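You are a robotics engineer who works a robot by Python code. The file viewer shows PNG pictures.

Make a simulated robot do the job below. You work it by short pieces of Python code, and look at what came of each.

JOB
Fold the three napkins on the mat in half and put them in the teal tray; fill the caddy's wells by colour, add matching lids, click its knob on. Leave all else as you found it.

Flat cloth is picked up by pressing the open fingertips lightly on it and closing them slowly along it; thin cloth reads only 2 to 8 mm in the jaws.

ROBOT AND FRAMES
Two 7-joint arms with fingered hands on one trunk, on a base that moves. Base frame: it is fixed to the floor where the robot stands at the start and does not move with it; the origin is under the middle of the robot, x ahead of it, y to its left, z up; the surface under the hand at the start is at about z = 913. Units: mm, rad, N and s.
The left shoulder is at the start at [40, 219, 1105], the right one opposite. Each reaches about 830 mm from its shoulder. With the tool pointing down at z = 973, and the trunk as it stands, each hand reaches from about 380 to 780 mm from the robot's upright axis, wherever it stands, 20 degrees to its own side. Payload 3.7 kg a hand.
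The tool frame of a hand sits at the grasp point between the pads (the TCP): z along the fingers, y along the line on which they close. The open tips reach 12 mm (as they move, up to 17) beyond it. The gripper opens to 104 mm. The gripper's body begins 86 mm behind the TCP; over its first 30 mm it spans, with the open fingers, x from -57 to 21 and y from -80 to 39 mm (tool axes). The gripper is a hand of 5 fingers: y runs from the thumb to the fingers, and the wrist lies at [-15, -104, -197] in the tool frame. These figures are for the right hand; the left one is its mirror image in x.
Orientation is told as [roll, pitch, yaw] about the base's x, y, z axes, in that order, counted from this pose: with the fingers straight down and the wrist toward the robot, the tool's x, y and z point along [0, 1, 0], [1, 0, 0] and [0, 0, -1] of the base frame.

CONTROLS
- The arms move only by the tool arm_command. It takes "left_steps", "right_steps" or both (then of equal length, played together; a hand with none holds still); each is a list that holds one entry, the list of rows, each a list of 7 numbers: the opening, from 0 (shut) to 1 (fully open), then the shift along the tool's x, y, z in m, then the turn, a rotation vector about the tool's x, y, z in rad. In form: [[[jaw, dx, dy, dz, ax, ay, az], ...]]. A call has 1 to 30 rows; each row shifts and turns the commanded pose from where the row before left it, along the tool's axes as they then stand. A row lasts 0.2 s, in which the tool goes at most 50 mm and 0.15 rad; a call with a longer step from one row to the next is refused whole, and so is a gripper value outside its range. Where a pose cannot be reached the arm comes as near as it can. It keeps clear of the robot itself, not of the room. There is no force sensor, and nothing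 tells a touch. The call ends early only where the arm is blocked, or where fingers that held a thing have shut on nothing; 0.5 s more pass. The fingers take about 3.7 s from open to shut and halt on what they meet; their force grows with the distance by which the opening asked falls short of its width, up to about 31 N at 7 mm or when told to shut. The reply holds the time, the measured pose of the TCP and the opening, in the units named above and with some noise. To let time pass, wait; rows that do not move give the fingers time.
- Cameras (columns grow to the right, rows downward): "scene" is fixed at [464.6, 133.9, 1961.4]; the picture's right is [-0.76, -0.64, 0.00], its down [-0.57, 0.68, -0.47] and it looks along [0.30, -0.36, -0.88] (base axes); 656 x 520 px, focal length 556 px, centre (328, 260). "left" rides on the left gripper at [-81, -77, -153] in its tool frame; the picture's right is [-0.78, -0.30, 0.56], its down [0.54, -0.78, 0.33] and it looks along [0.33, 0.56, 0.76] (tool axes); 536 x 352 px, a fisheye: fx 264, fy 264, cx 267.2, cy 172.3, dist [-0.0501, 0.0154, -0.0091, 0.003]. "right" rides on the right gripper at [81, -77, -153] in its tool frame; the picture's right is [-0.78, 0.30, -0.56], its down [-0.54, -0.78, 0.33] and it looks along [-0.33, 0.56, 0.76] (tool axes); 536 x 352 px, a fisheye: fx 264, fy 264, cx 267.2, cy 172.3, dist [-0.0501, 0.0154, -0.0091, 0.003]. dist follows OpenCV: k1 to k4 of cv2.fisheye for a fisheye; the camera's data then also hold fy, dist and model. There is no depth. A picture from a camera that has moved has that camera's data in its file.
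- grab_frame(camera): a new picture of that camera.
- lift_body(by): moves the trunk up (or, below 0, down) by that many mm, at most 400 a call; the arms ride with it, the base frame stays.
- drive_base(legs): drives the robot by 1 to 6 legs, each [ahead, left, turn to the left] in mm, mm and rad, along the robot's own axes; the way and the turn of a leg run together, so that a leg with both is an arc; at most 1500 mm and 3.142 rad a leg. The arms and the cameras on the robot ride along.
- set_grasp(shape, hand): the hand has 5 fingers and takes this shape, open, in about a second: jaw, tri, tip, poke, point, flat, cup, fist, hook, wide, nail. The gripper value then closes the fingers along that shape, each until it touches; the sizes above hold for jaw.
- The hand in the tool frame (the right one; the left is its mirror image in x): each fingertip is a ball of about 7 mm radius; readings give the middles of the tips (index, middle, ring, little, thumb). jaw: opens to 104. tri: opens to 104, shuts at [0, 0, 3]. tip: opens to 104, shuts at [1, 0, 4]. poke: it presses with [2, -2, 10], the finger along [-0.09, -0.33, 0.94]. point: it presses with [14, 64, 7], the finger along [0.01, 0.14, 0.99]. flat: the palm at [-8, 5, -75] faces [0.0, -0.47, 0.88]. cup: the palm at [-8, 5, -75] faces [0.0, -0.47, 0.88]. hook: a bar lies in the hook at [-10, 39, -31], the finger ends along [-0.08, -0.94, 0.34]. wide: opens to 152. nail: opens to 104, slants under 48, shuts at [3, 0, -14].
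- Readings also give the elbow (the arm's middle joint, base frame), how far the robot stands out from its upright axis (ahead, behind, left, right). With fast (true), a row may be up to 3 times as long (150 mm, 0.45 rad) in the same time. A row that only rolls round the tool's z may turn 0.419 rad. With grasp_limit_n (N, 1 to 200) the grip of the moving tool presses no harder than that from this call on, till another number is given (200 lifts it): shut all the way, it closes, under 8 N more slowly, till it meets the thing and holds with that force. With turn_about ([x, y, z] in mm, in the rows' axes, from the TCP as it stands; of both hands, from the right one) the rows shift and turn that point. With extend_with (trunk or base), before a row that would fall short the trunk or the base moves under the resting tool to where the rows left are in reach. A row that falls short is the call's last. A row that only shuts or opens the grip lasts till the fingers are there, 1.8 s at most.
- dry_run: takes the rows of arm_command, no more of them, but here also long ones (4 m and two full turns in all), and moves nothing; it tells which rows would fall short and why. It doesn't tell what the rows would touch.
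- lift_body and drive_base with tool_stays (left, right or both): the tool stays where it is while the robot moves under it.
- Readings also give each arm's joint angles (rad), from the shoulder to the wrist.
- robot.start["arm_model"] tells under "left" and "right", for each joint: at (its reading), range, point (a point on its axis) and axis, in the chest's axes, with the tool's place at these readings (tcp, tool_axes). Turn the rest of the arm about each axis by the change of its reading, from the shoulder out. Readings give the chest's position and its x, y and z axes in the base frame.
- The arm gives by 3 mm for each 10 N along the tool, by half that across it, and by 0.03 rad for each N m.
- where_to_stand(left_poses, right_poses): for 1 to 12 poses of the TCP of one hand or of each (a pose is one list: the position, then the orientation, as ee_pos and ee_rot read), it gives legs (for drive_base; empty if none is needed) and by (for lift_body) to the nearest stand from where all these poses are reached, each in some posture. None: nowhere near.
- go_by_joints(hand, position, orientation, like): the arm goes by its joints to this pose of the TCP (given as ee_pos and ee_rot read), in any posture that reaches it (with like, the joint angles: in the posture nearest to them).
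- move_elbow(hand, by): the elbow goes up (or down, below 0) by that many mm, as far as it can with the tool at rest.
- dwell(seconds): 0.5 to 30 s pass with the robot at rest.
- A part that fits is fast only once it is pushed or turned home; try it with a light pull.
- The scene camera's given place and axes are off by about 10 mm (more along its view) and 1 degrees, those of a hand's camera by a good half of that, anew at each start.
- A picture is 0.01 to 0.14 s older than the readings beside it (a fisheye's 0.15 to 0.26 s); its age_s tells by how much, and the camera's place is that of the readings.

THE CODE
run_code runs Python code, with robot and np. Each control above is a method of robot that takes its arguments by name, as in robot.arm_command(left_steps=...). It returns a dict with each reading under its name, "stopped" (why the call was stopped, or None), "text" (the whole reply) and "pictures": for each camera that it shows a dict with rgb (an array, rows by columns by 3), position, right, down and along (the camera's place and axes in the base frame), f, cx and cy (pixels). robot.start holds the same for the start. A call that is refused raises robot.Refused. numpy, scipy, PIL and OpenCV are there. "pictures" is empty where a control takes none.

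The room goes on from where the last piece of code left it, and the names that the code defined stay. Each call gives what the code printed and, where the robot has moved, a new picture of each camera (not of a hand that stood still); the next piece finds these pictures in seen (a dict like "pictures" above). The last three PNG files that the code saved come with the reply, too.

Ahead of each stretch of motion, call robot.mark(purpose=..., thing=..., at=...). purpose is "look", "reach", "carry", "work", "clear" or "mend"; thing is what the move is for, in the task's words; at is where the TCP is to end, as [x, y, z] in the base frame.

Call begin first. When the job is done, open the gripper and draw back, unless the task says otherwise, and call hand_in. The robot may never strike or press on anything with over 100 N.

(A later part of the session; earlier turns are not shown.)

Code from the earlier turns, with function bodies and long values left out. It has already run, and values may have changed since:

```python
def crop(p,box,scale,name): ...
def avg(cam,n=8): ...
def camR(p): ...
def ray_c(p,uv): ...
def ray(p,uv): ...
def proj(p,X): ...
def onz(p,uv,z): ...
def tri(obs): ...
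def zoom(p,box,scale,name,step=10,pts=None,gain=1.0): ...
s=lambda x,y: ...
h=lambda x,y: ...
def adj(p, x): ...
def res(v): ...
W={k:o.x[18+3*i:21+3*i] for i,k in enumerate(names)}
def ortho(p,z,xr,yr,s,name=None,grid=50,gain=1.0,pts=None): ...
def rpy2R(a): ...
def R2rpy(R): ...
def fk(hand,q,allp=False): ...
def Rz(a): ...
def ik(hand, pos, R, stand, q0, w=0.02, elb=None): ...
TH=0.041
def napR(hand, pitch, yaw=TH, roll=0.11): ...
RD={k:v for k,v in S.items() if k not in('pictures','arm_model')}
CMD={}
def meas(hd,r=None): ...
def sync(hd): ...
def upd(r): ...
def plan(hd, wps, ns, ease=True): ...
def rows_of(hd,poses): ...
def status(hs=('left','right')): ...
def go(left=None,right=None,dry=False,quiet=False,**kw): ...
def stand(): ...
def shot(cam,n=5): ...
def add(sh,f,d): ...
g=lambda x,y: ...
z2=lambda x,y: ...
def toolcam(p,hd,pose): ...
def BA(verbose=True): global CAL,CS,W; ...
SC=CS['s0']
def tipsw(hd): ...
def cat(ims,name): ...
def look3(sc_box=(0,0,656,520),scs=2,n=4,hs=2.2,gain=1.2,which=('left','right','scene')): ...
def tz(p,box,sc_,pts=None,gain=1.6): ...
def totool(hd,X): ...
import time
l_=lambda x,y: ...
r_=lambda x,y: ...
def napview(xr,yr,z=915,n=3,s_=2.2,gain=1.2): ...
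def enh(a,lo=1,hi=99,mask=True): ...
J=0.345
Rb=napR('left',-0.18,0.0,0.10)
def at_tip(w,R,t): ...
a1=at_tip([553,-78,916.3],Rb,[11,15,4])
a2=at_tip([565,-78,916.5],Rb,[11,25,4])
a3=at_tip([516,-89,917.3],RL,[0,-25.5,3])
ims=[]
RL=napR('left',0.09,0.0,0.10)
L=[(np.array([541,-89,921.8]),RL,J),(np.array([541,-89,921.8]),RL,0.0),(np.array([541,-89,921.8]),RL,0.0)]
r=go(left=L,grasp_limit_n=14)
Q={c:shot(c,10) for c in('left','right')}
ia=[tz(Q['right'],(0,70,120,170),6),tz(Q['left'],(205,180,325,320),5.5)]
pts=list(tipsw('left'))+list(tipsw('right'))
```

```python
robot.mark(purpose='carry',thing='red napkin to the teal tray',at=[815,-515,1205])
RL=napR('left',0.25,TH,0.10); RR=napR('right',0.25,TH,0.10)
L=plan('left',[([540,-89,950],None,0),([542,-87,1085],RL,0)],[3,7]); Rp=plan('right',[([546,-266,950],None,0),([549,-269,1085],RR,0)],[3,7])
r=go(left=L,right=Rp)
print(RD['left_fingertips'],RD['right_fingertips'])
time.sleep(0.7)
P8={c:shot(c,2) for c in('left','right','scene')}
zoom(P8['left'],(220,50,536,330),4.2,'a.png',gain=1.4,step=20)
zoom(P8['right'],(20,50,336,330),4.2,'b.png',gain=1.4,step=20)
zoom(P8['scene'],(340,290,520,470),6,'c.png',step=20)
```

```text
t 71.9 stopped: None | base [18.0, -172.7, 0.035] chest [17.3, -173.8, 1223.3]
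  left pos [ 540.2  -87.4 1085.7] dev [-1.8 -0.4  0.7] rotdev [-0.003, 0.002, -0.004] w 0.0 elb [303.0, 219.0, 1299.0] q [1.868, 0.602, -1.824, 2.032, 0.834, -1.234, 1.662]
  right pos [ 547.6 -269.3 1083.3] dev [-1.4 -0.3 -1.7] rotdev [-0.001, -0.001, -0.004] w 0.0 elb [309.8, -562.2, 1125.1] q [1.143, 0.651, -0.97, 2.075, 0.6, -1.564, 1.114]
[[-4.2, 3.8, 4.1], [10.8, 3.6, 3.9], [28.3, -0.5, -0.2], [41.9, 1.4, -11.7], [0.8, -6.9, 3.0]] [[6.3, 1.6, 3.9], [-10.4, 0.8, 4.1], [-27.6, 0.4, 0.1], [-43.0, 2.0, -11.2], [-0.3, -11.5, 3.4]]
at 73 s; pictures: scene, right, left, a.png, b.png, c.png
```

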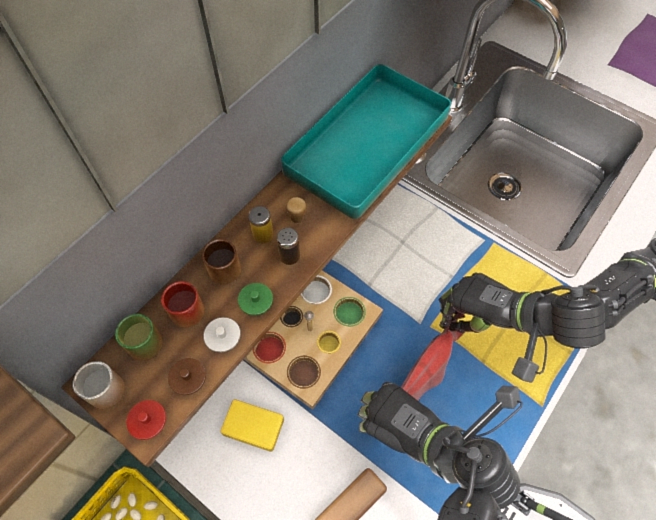

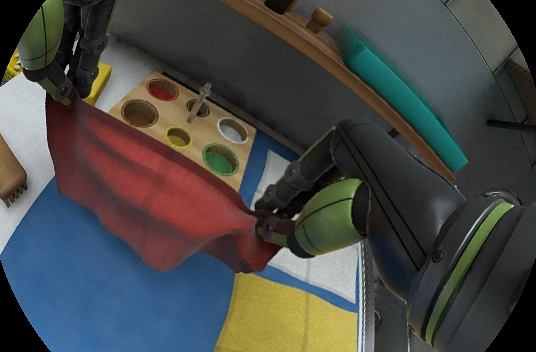

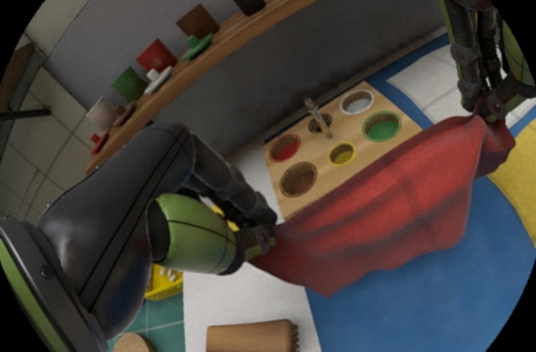

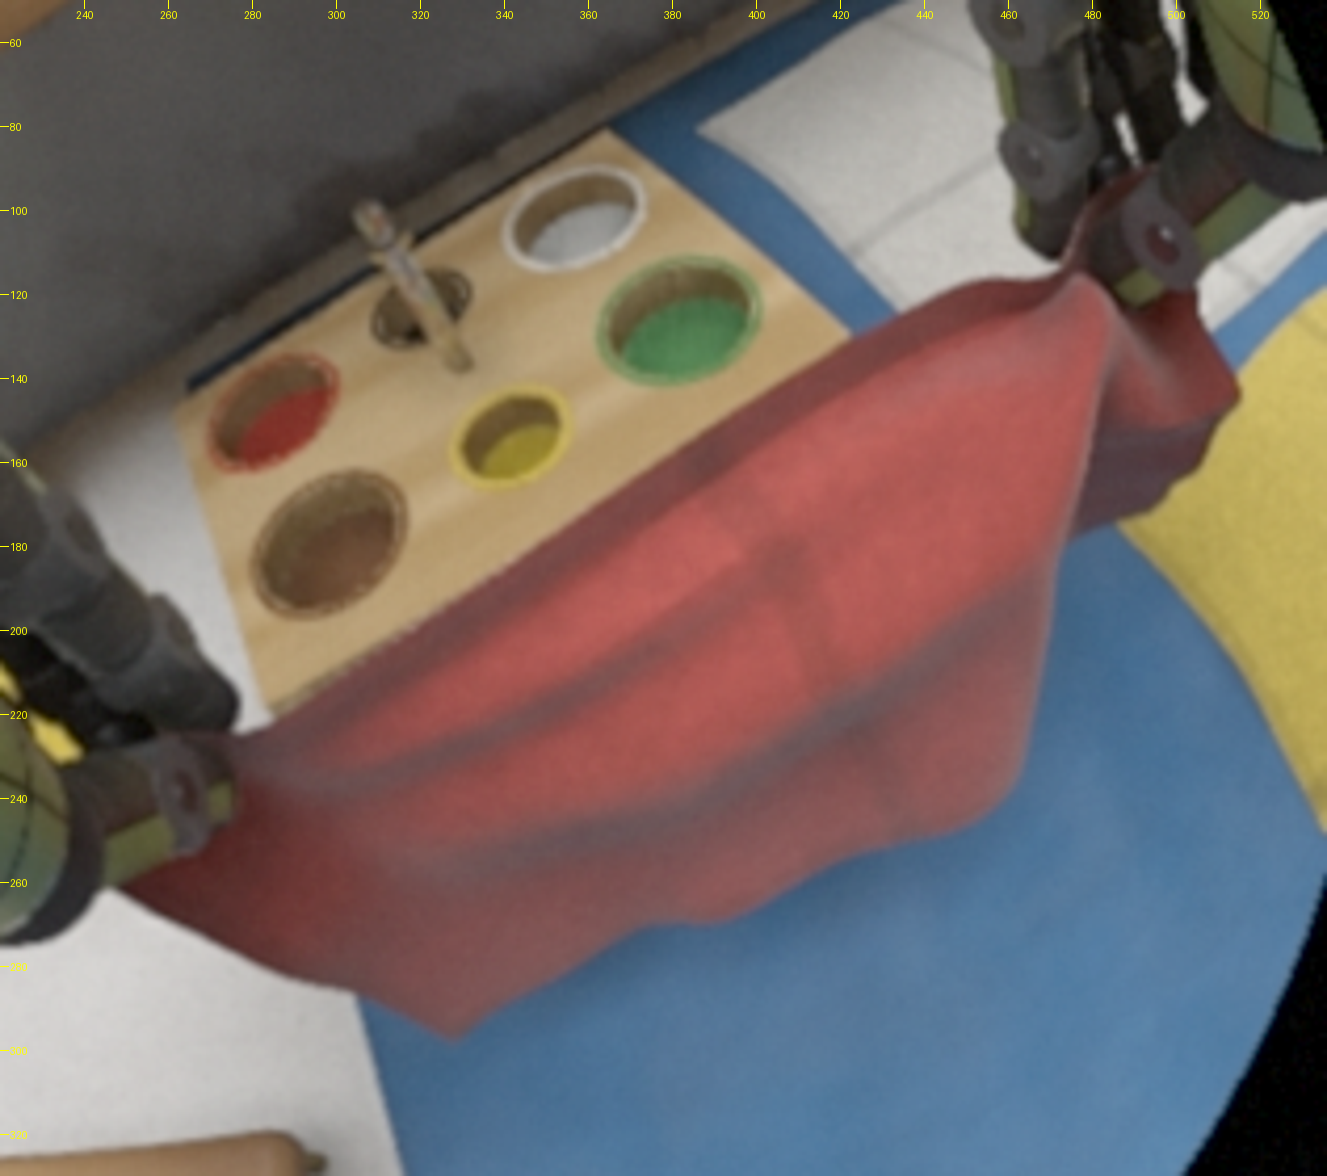

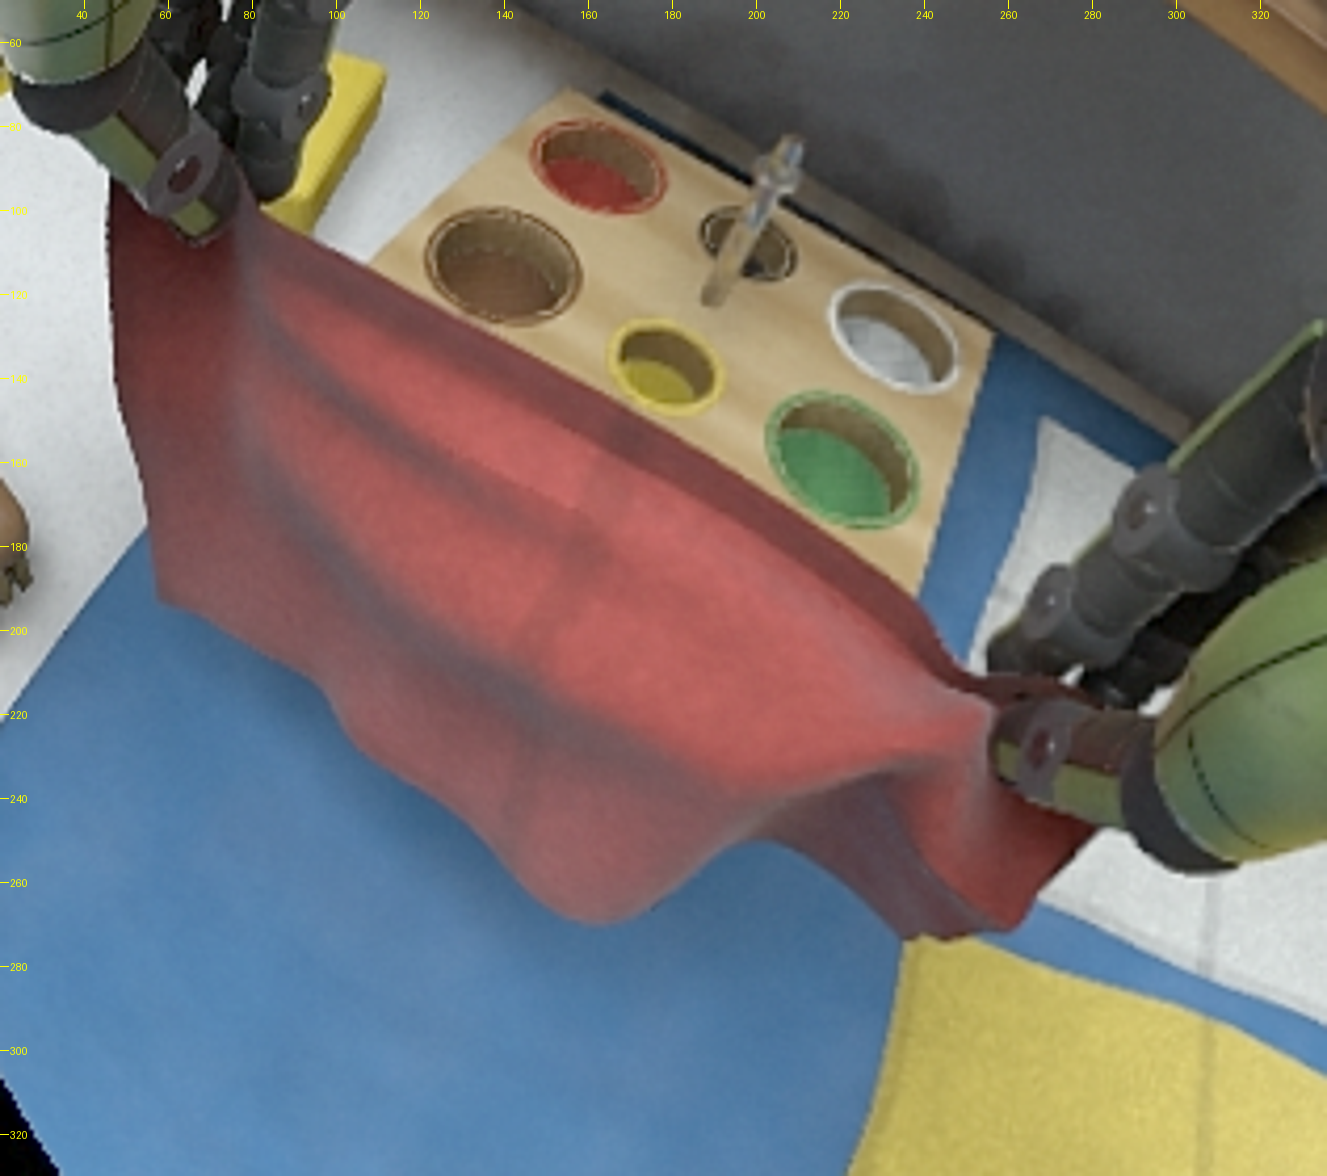

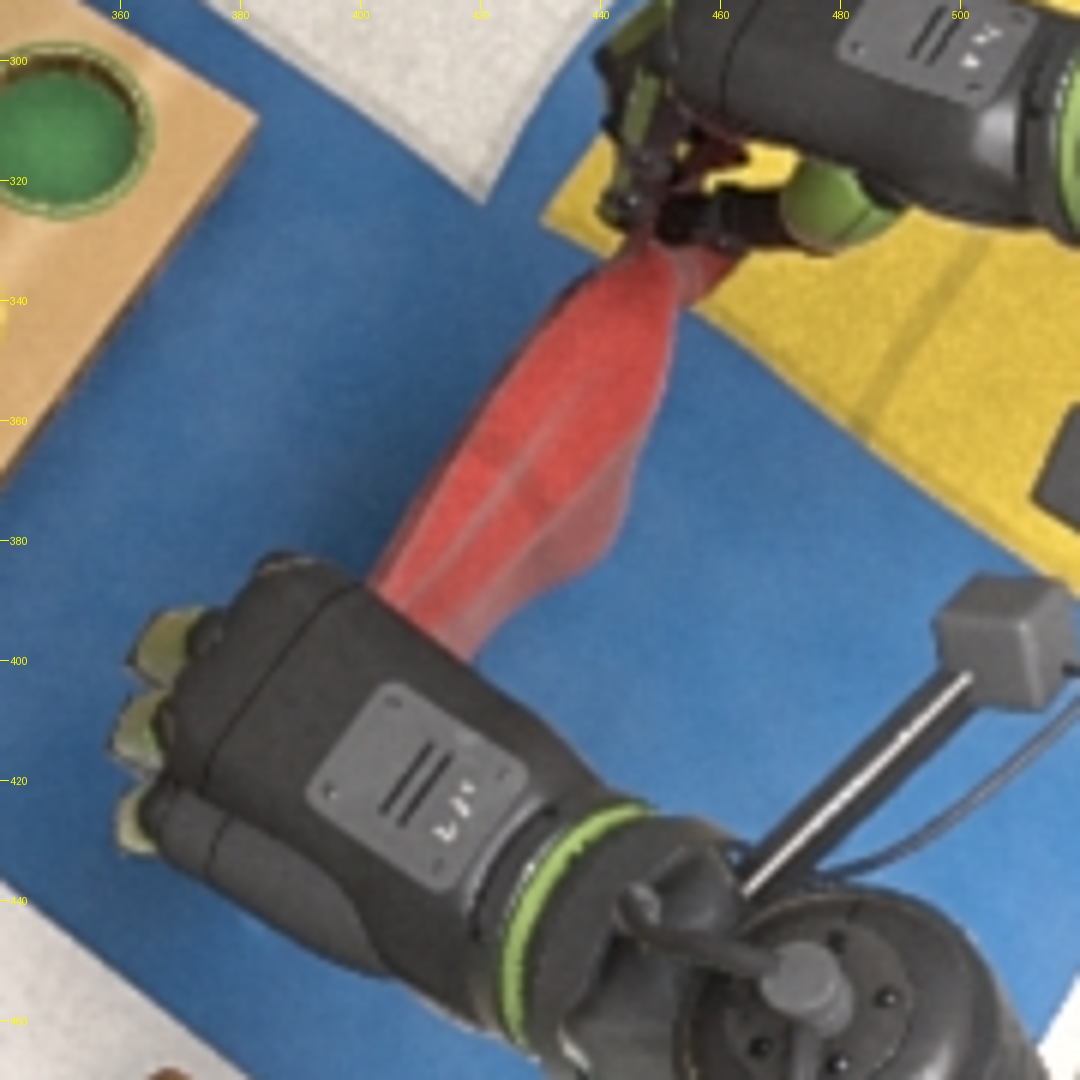

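```python
print('tray rim',[onz(SC,s(*uv),1194.5) for uv in [(617,354),(836,139),(996,222),(783,461)]])
def drive_to(x,y,t,**kw):
    x0,y0,t0=RD['robot x, y, heading']; d=Rz(-(t0+t)/2)[:2,:2]@np.array([x-x0,y-y0])
    old={hd:meas(hd) for hd in CMD}
    r=upd(robot.drive_base(legs=[[float(d[0]),float(d[1]),float(t-t0)]],**kw))
    for hd in CMD:
        p,R=meas(hd); dR=R@old[hd][1].T
        dR=Rz(RD['robot x, y, heading'][2]-t0)
        CMD[hd]=(p+dR@(CMD[hd][0]-old[hd][0]),dR@CMD[hd][1],CMD[hd][2])
    if r['stopped']: print(r['text'])
    status(); return r
r=drive_to(69,-465,TH)
```

```text
tray rim [array([ 923.2, -277.7, 1194.5]), array([ 936.6, -574.9, 1194.5]), array([ 775.9, -583.6, 1194.5]), array([ 762.9, -283. , 1194.5])]
t 75.7 stopped: None | base [61.0, -468.5, 0.041] chest [69.2, -467.2, 1223.2]
  left pos [ 591.2 -377.2 1085.2] dev [-1.8 -0.4  0.7] rotdev [-0.001, 0.002, -0.002] w 0.0 elb [351.9, -72.0, 1299.2] q [1.868, 0.602, -1.826, 2.028, 0.833, -1.232, 1.662]
  right pos [ 599.4 -559.  1083.1] dev [-1.4 -0.3 -1.7] rotdev [0.002, 0.0, -0.002] w 0.0 elb [364.0, -853.0, 1124.8] q [1.143, 0.651, -0.97, 2.075, 0.6, -1.564, 1.114]
at 76 s; pictures: scene, right, left
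```

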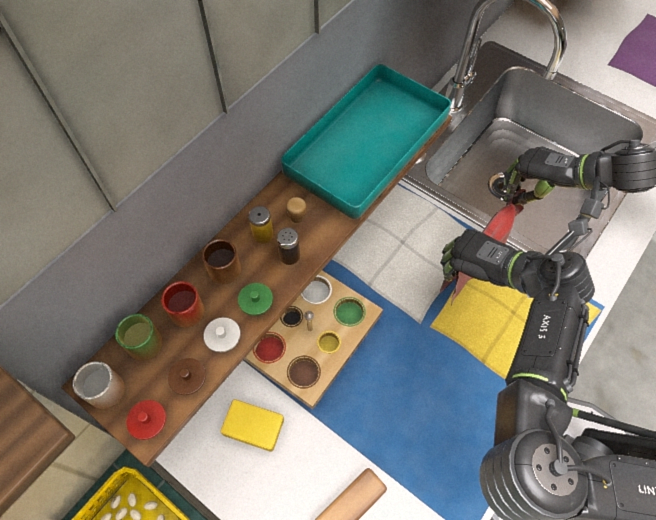

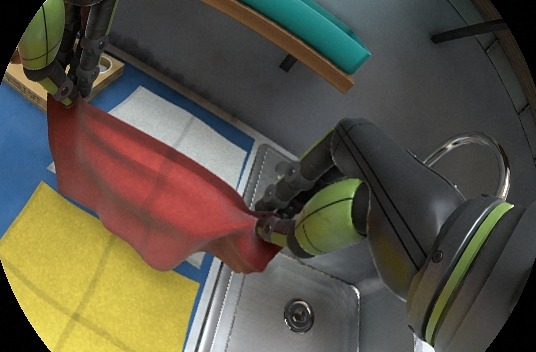

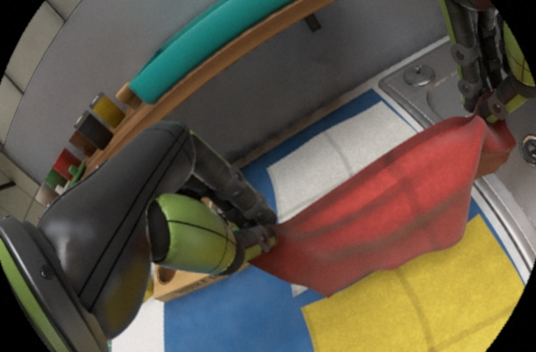

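```python
Q={c:shot(c,6) for c in('left','right','scene')}
pts=np.array(list(tipsw('left'))+list(tipsw('right')))
zoom(Q['scene'],(420,130,600,300),6,'a.png',pts=proj(SC,pts))
lm=[k for k in W if k[:3] in('wh_','yel','cad','she','mat')]
X=np.array([W[k] for k in lm])
zoom(Q['right'],(0,0,400,352),3,'b.png',pts=proj(Q['right'],X),step=20)
zoom(Q['left'],(136,0,536,352),3,'c.png',pts=proj(Q['left'],X),step=20)
```

```text
at 76 s; pictures: a.png, b.png, c.png
```

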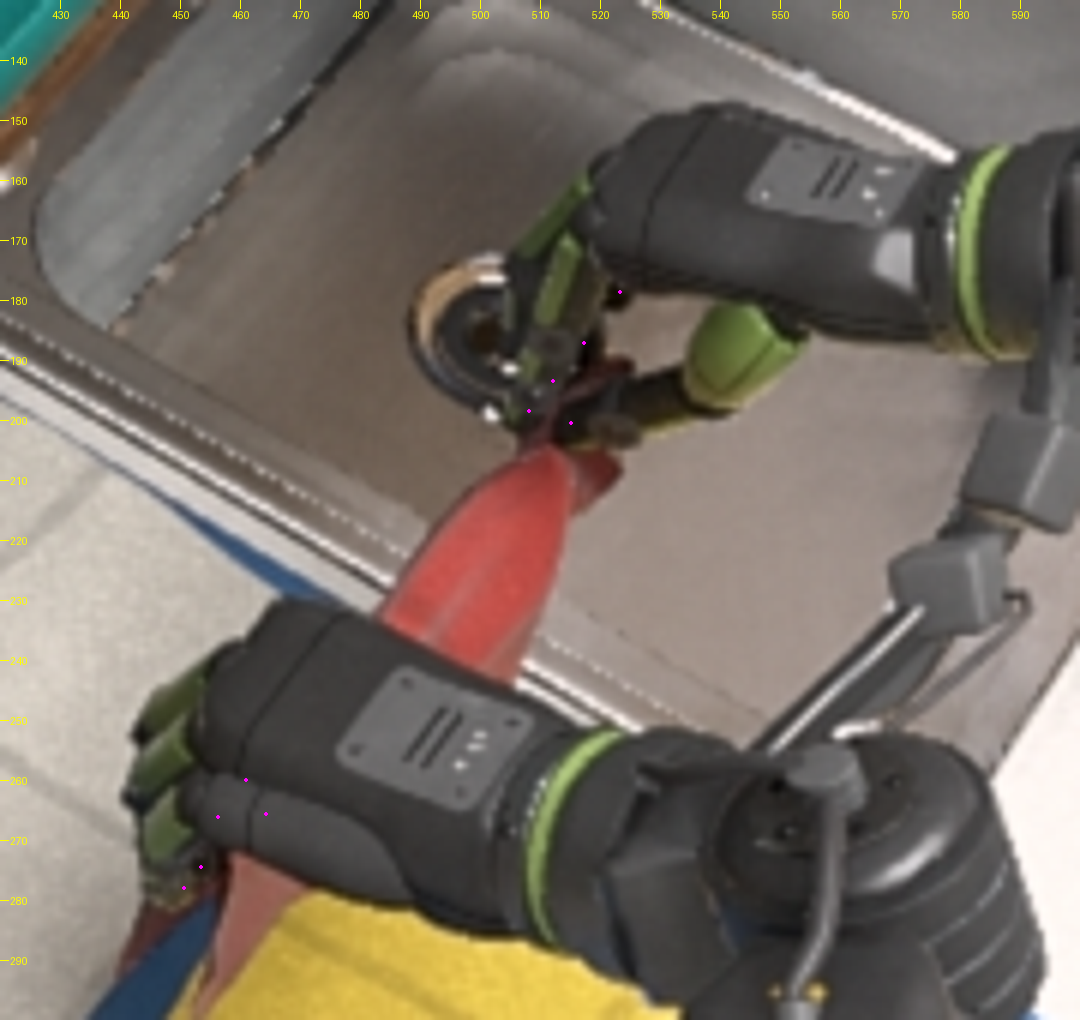

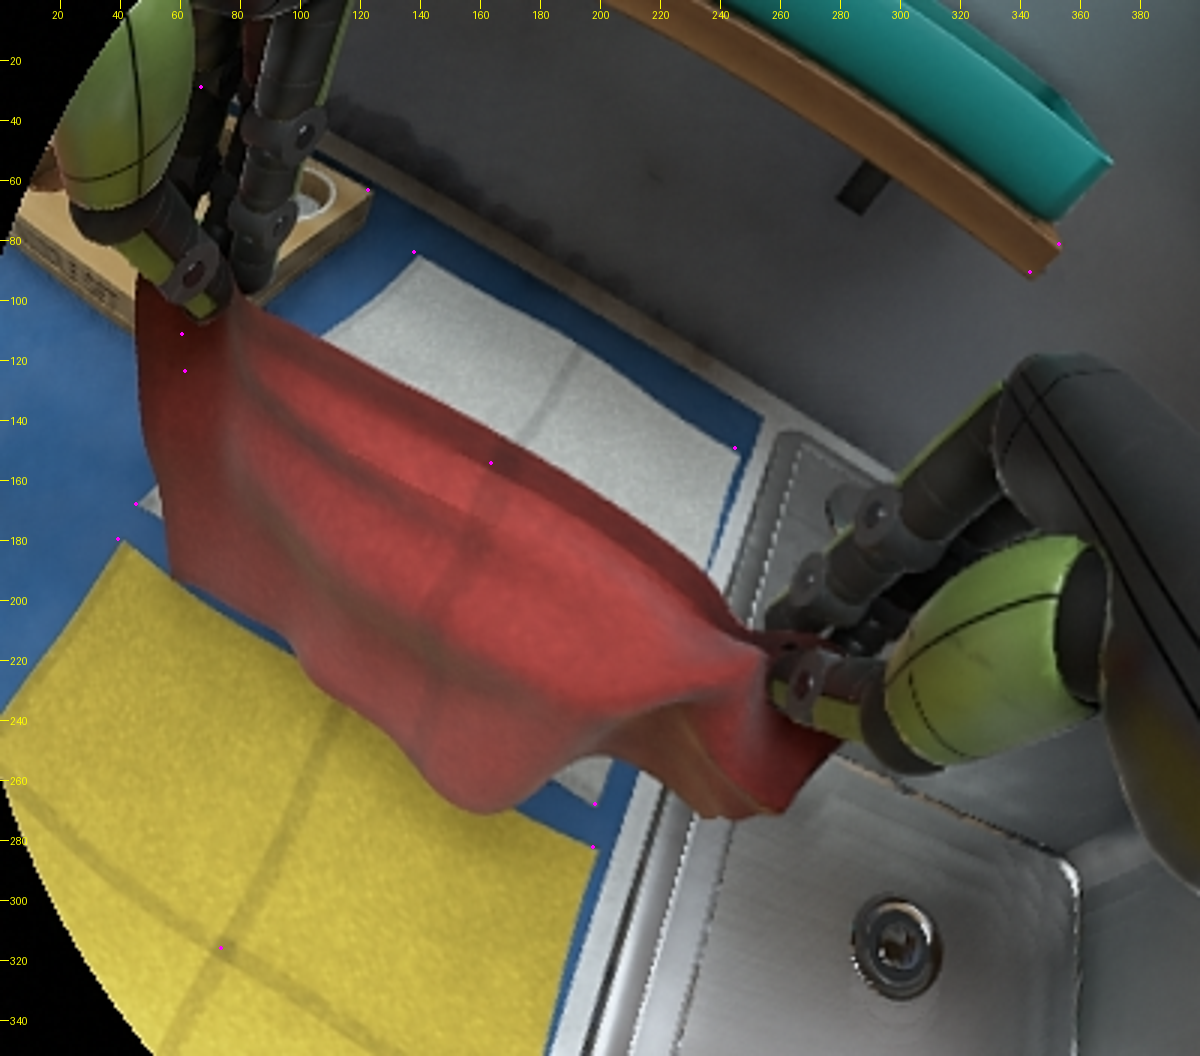

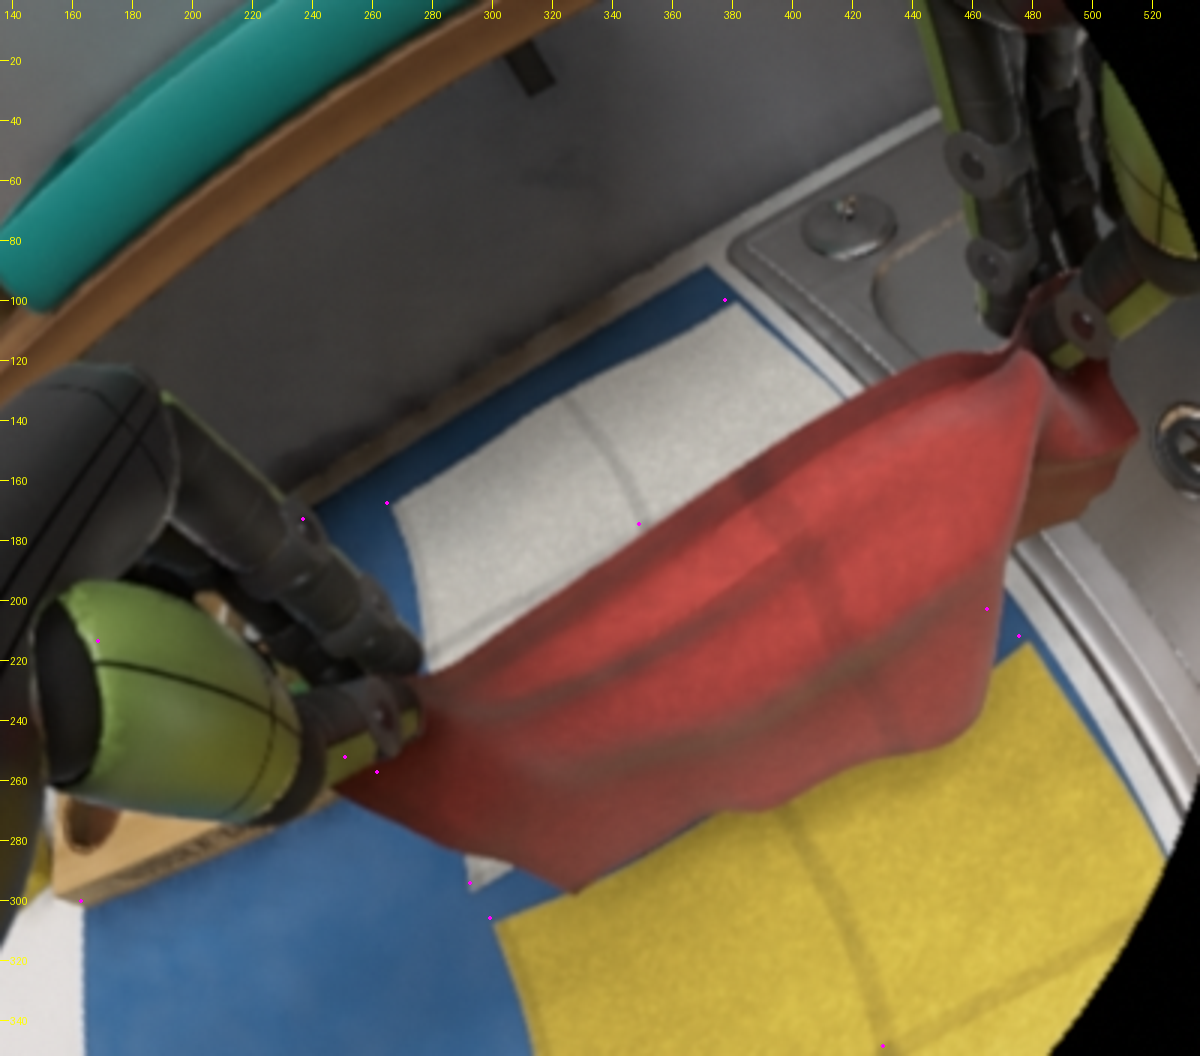

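```python
def stand():
    c=RD['chest position']; a=RD['chest axes'][0]; return (c[0],c[1],np.arctan2(a[1],a[0]),c[2])
TC_=np.array([849.6,-429.8,0]); TA=0.0435
def trayp(u,v,z): return TC_+Rz(TA)@np.array([u,v,z])
def both(wl,ns,V=93,roll=0.10):
    # wl: (u,z,pitch,jaw[,v]) in the tray's frame
    out=[]
    for hd,sg in(('left',1),('right',-1)):
        out.append(plan(hd,[(trayp(w[0],sg*(w[4] if len(w)>4 else V),w[1]),napR(hd,w[2],TA,roll),w[3]) for w in wl],ns))
    return out
L,Rp=both([(-215,1245,0.6,0),(-110,1335,0.8,0),(25,1325,0.85,0)],[6,5,6])
go(left=L,right=Rp,dry=True)
robot.mark(purpose='carry',thing='red napkin to the teal tray',at=trayp(-40,-93,1205).tolist())
r=go(left=L,right=Rp)
time.sleep(0.8)
P9=look3((260,40,520,260),5,n=2,hs=2.5)
```

```text
left 17 rows, max step 37.2 0.078
right 17 rows, max step 37.0 0.078
every row is in reach
left fingertips at the last pose, as now bent (base frame): [[874.0, -339.0, 1326.0], [875.0, -324.0, 1325.0], [870.0, -307.0, 1323.0], [862.0, -291.0, 1332.0], [866.0, -335.0, 1318.0]]
right fingertips at the last pose, as now bent (base frame): [[880.0, -514.0, 1322.0], [882.0, -532.0, 1321.0], [880.0, -549.0, 1322.0], [874.0, -566.0, 1330.0], [871.0, -521.0, 1313.0]]
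t 80.6 stopped: None | base [61.0, -468.5, 0.041] chest [70.5, -466.0, 1222.7]
  left pos [ 868.9 -335.4 1325.5] dev [-1.6  0.4  0.5] rotdev [-0.003, 0.002, -0.003] w 0.0 elb [389.1, -178.1, 1326.0] q [1.916, 0.237, -1.749, 0.82, 0.726, -0.545, 1.203]
  right pos [ 876.7 -521.8 1323.4] dev [-1.9 -0.2 -1.6] rotdev [0.003, -0.002, -0.005] w 0.0 elb [430.1, -702.0, 1250.1] q [1.618, 0.15, -0.955, 0.813, 0.346, -0.721, 0.763]
at 81 s; pictures: scene, right, left, a.png, b.png, c.png
```

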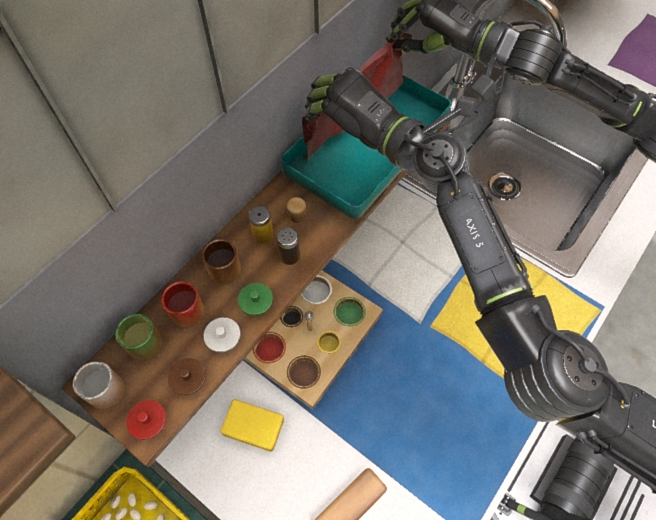

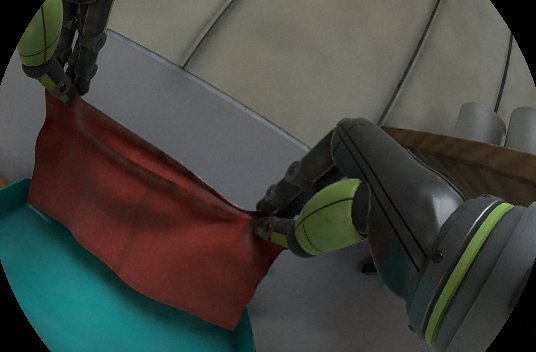

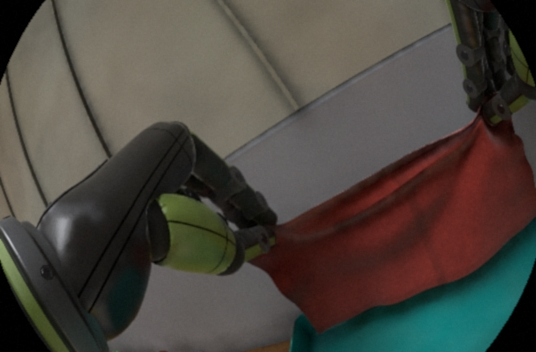

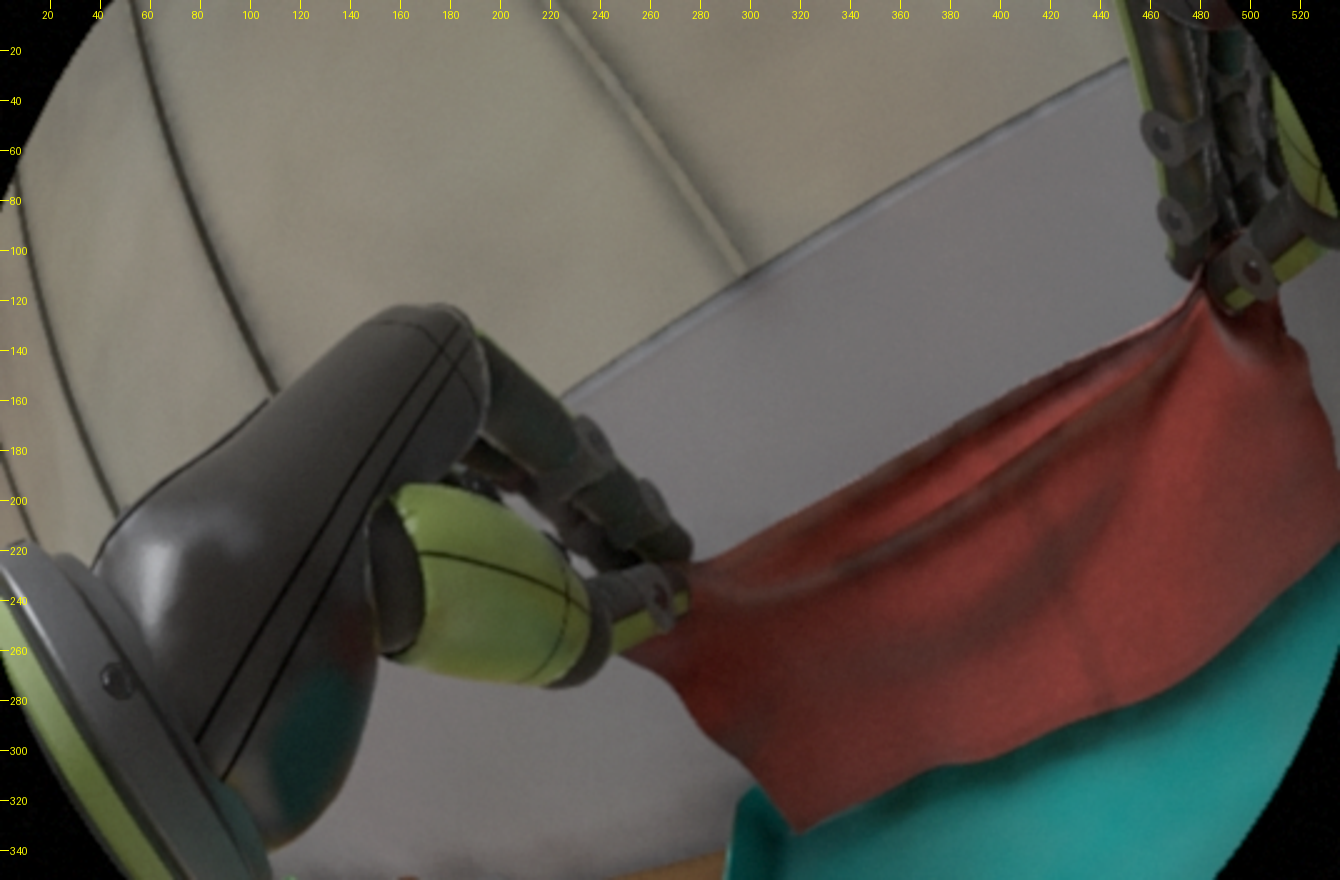

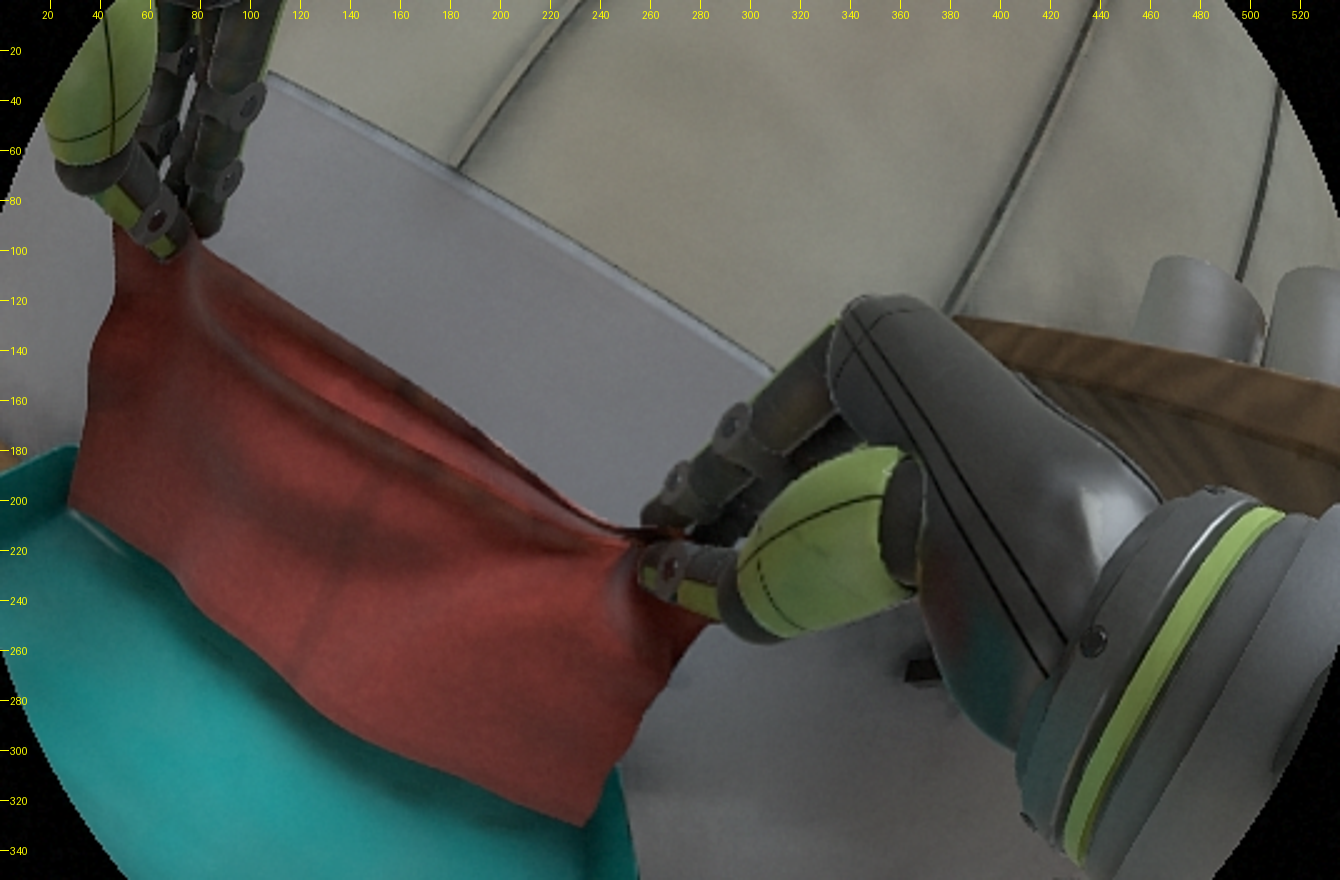

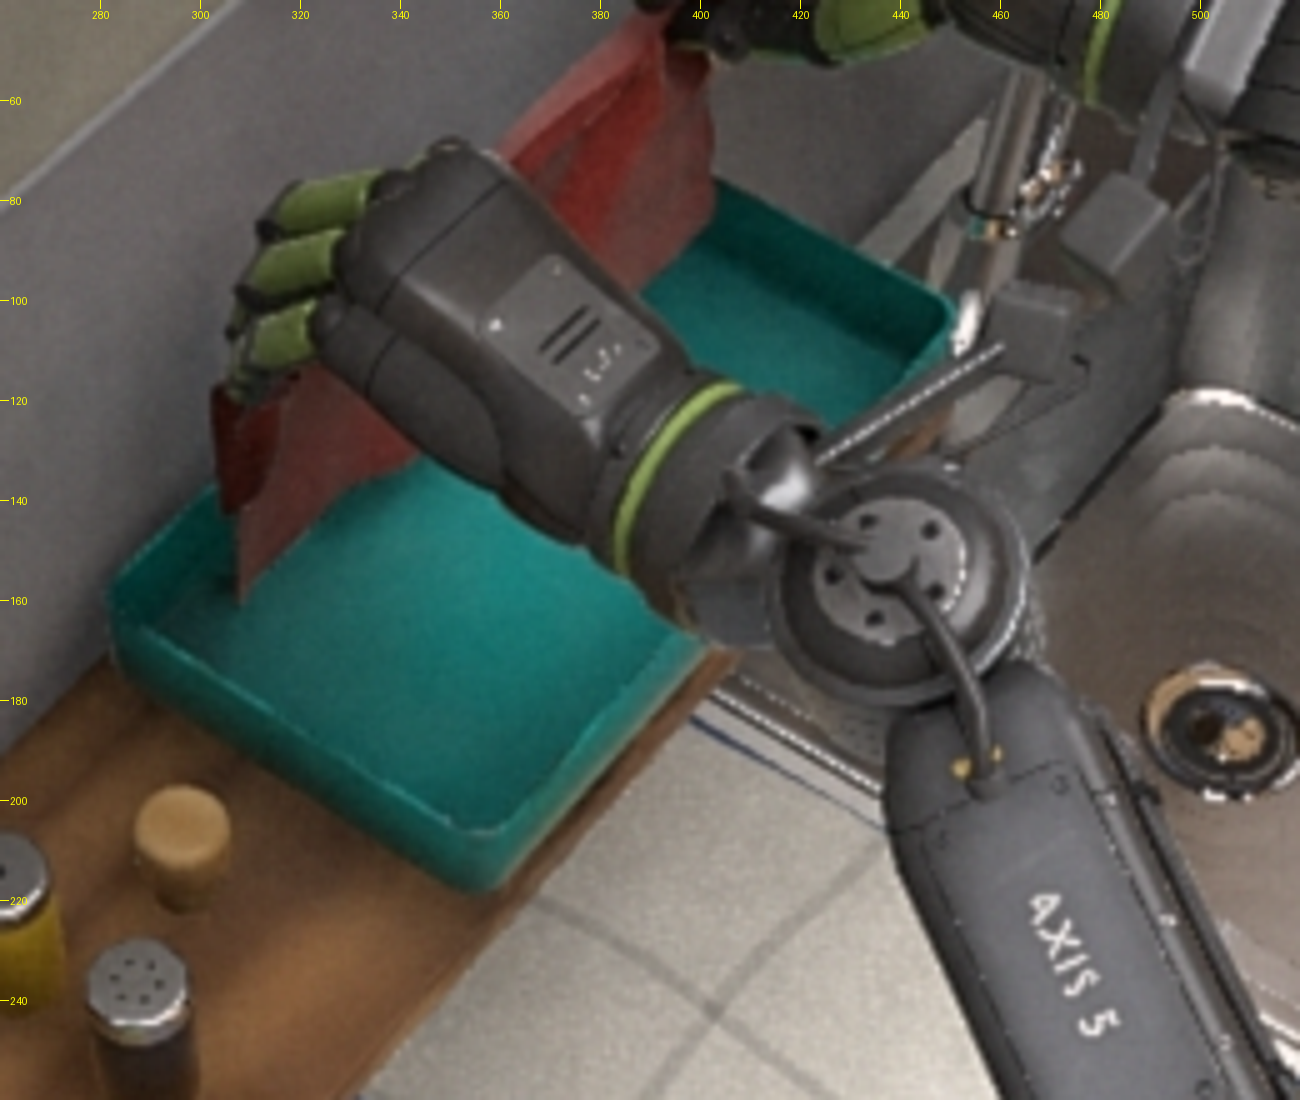

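```python
k=lambda x,y:(x/2.5,y/2.5); sk=lambda x,y:(260+x/5,40+y/5)
def tof(X): return Rz(-TA)@(np.array(X)-TC_)
for nm,o_ in [('NL',[(P9['left'],k(800,834)),(P9['right'],k(68,505)),(P9['scene'],sk(240,605))]),('NR',[(P9['right'],k(584,828)),(P9['scene'],sk(714,222))]),('mid',[(P9['left'],k(1110,708)),(P9['right'],k(290,683))])]:
    X,e=tri(o_); print(nm,tof(X),e)
for z in (1205,1220,1240,1260,1280): print(z,tof(onz(P9['scene'],sk(226,514),z)),tof(onz(P9['scene'],sk(211,387),z+40)))
Q={c:shot(c,10) for c in('scene','right','left')}
zoom(Q['scene'],(290,95,350,170),14,'a.png',gain=1.5)
zoom(Q['right'],(10,70,130,230),6,'b.png',gain=2.0)
zoom(Q['left'],(230,220,380,352),6,'c.png',gain=2.0)
```

```text
NL [  44.9  118.  1191.7] [array([ 0.2, -2.3]), array([-2. ,  1.5]), array([-0.1, -0.3])]
NR [  11.9 -122.7 1205.5] [array([-2.9,  1.5]), array([ 0.3, -1.8])]
mid [  21.2   -6.9 1204.5] [array([-0.1, -3. ]), array([-2. ,  1.8])]
1205 [  65.7   98.7 1205. ] [  81.4   85.1 1245. ]
1220 [  57.4  108.4 1220. ] [  72.3   95.7 1260. ]
1240 [  46.2  121.4 1240. ] [  60.1  109.8 1280. ]
1260 [  35.1  134.4 1260. ] [  47.9  123.9 1300. ]
1280 [  24.   147.4 1280. ] [  35.7  138.1 1320. ]
at 81 s; pictures: a.png, b.png, c.png
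```

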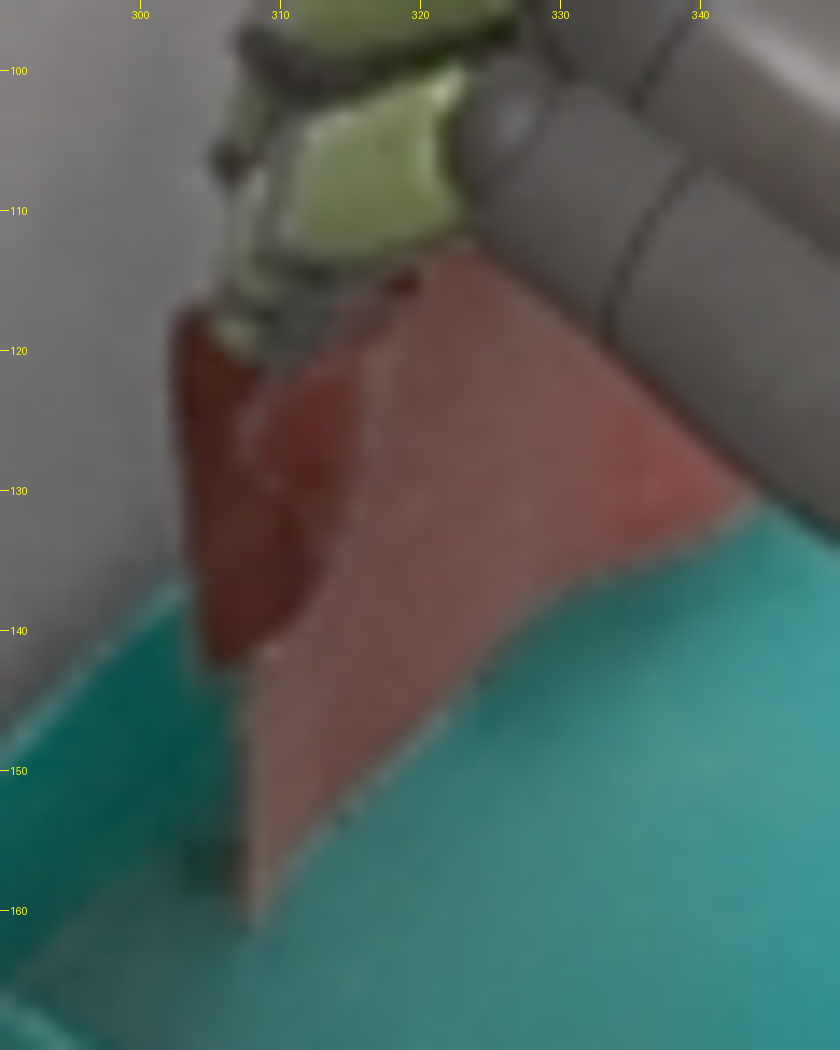

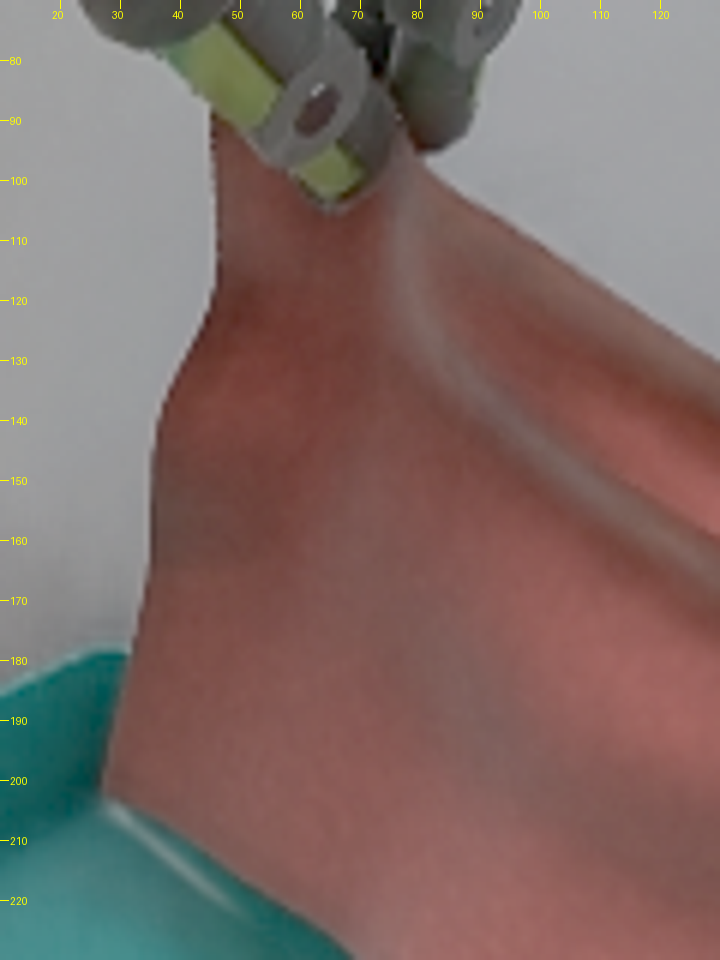

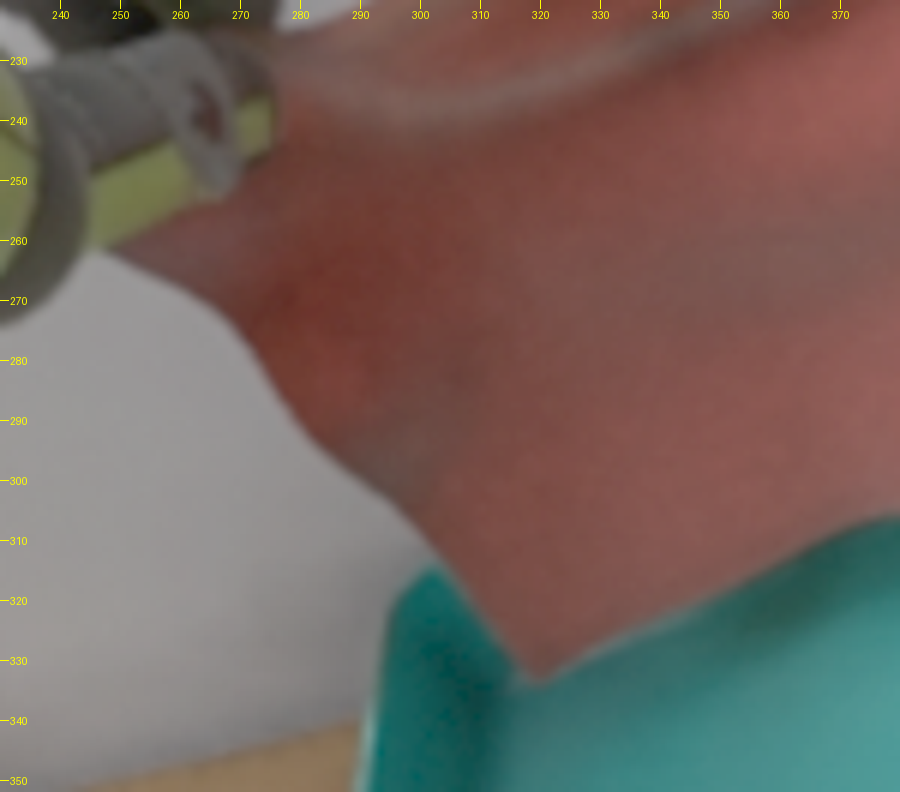

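```python
L,Rp=both([(47,1302,0.9,0),(61,1286,0.9,0),(30,1272,0.8,0),(-5,1248,0.62,0),(-35,1220,0.42,0),(-47,1204,0.32,0)],[3,2,3,3,3,2],V=94)
go(left=L,right=Rp,dry=True)
r=go(left=L,right=Rp)
P9=look3((260,40,520,260),5,n=3,hs=2.5,gain=1.5)
```

```text
left 16 rows, max step 14.6 0.07
right 16 rows, max step 14.6 0.07
every row is in reach
left fingertips at the last pose, as now bent (base frame): [[802.0, -341.0, 1202.0], [801.0, -327.0, 1201.0], [796.0, -309.0, 1202.0], [794.0, -293.0, 1212.0], [791.0, -336.0, 1199.0]]
right fingertips at the last pose, as now bent (base frame): [[808.0, -519.0, 1200.0], [807.0, -537.0, 1198.0], [807.0, -554.0, 1200.0], [806.0, -570.0, 1211.0], [794.0, -526.0, 1196.0]]
t 84.8 stopped: None | base [61.0, -468.5, 0.041] chest [70.5, -465.7, 1223.4]
  left pos [ 795.3 -337.8 1204.4] dev [-3.3  0.1  0.4] rotdev [-0.0, 0.002, -0.003] w 0.0 elb [385.0, -151.0, 1319.1] q [1.894, 0.325, -1.721, 1.014, 1.236, -0.911, 0.885]
  right pos [ 804.5 -525.  1202.8] dev [-2.2  0.8 -1.2] rotdev [0.003, -0.003, -0.005] w 0.0 elb [428.9, -724.1, 1224.9] q [1.536, 0.218, -0.939, 1.004, 0.668, -1.216, 0.653]
at 85 s; pictures: scene, right, left, a.png, b.png, c.png
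```

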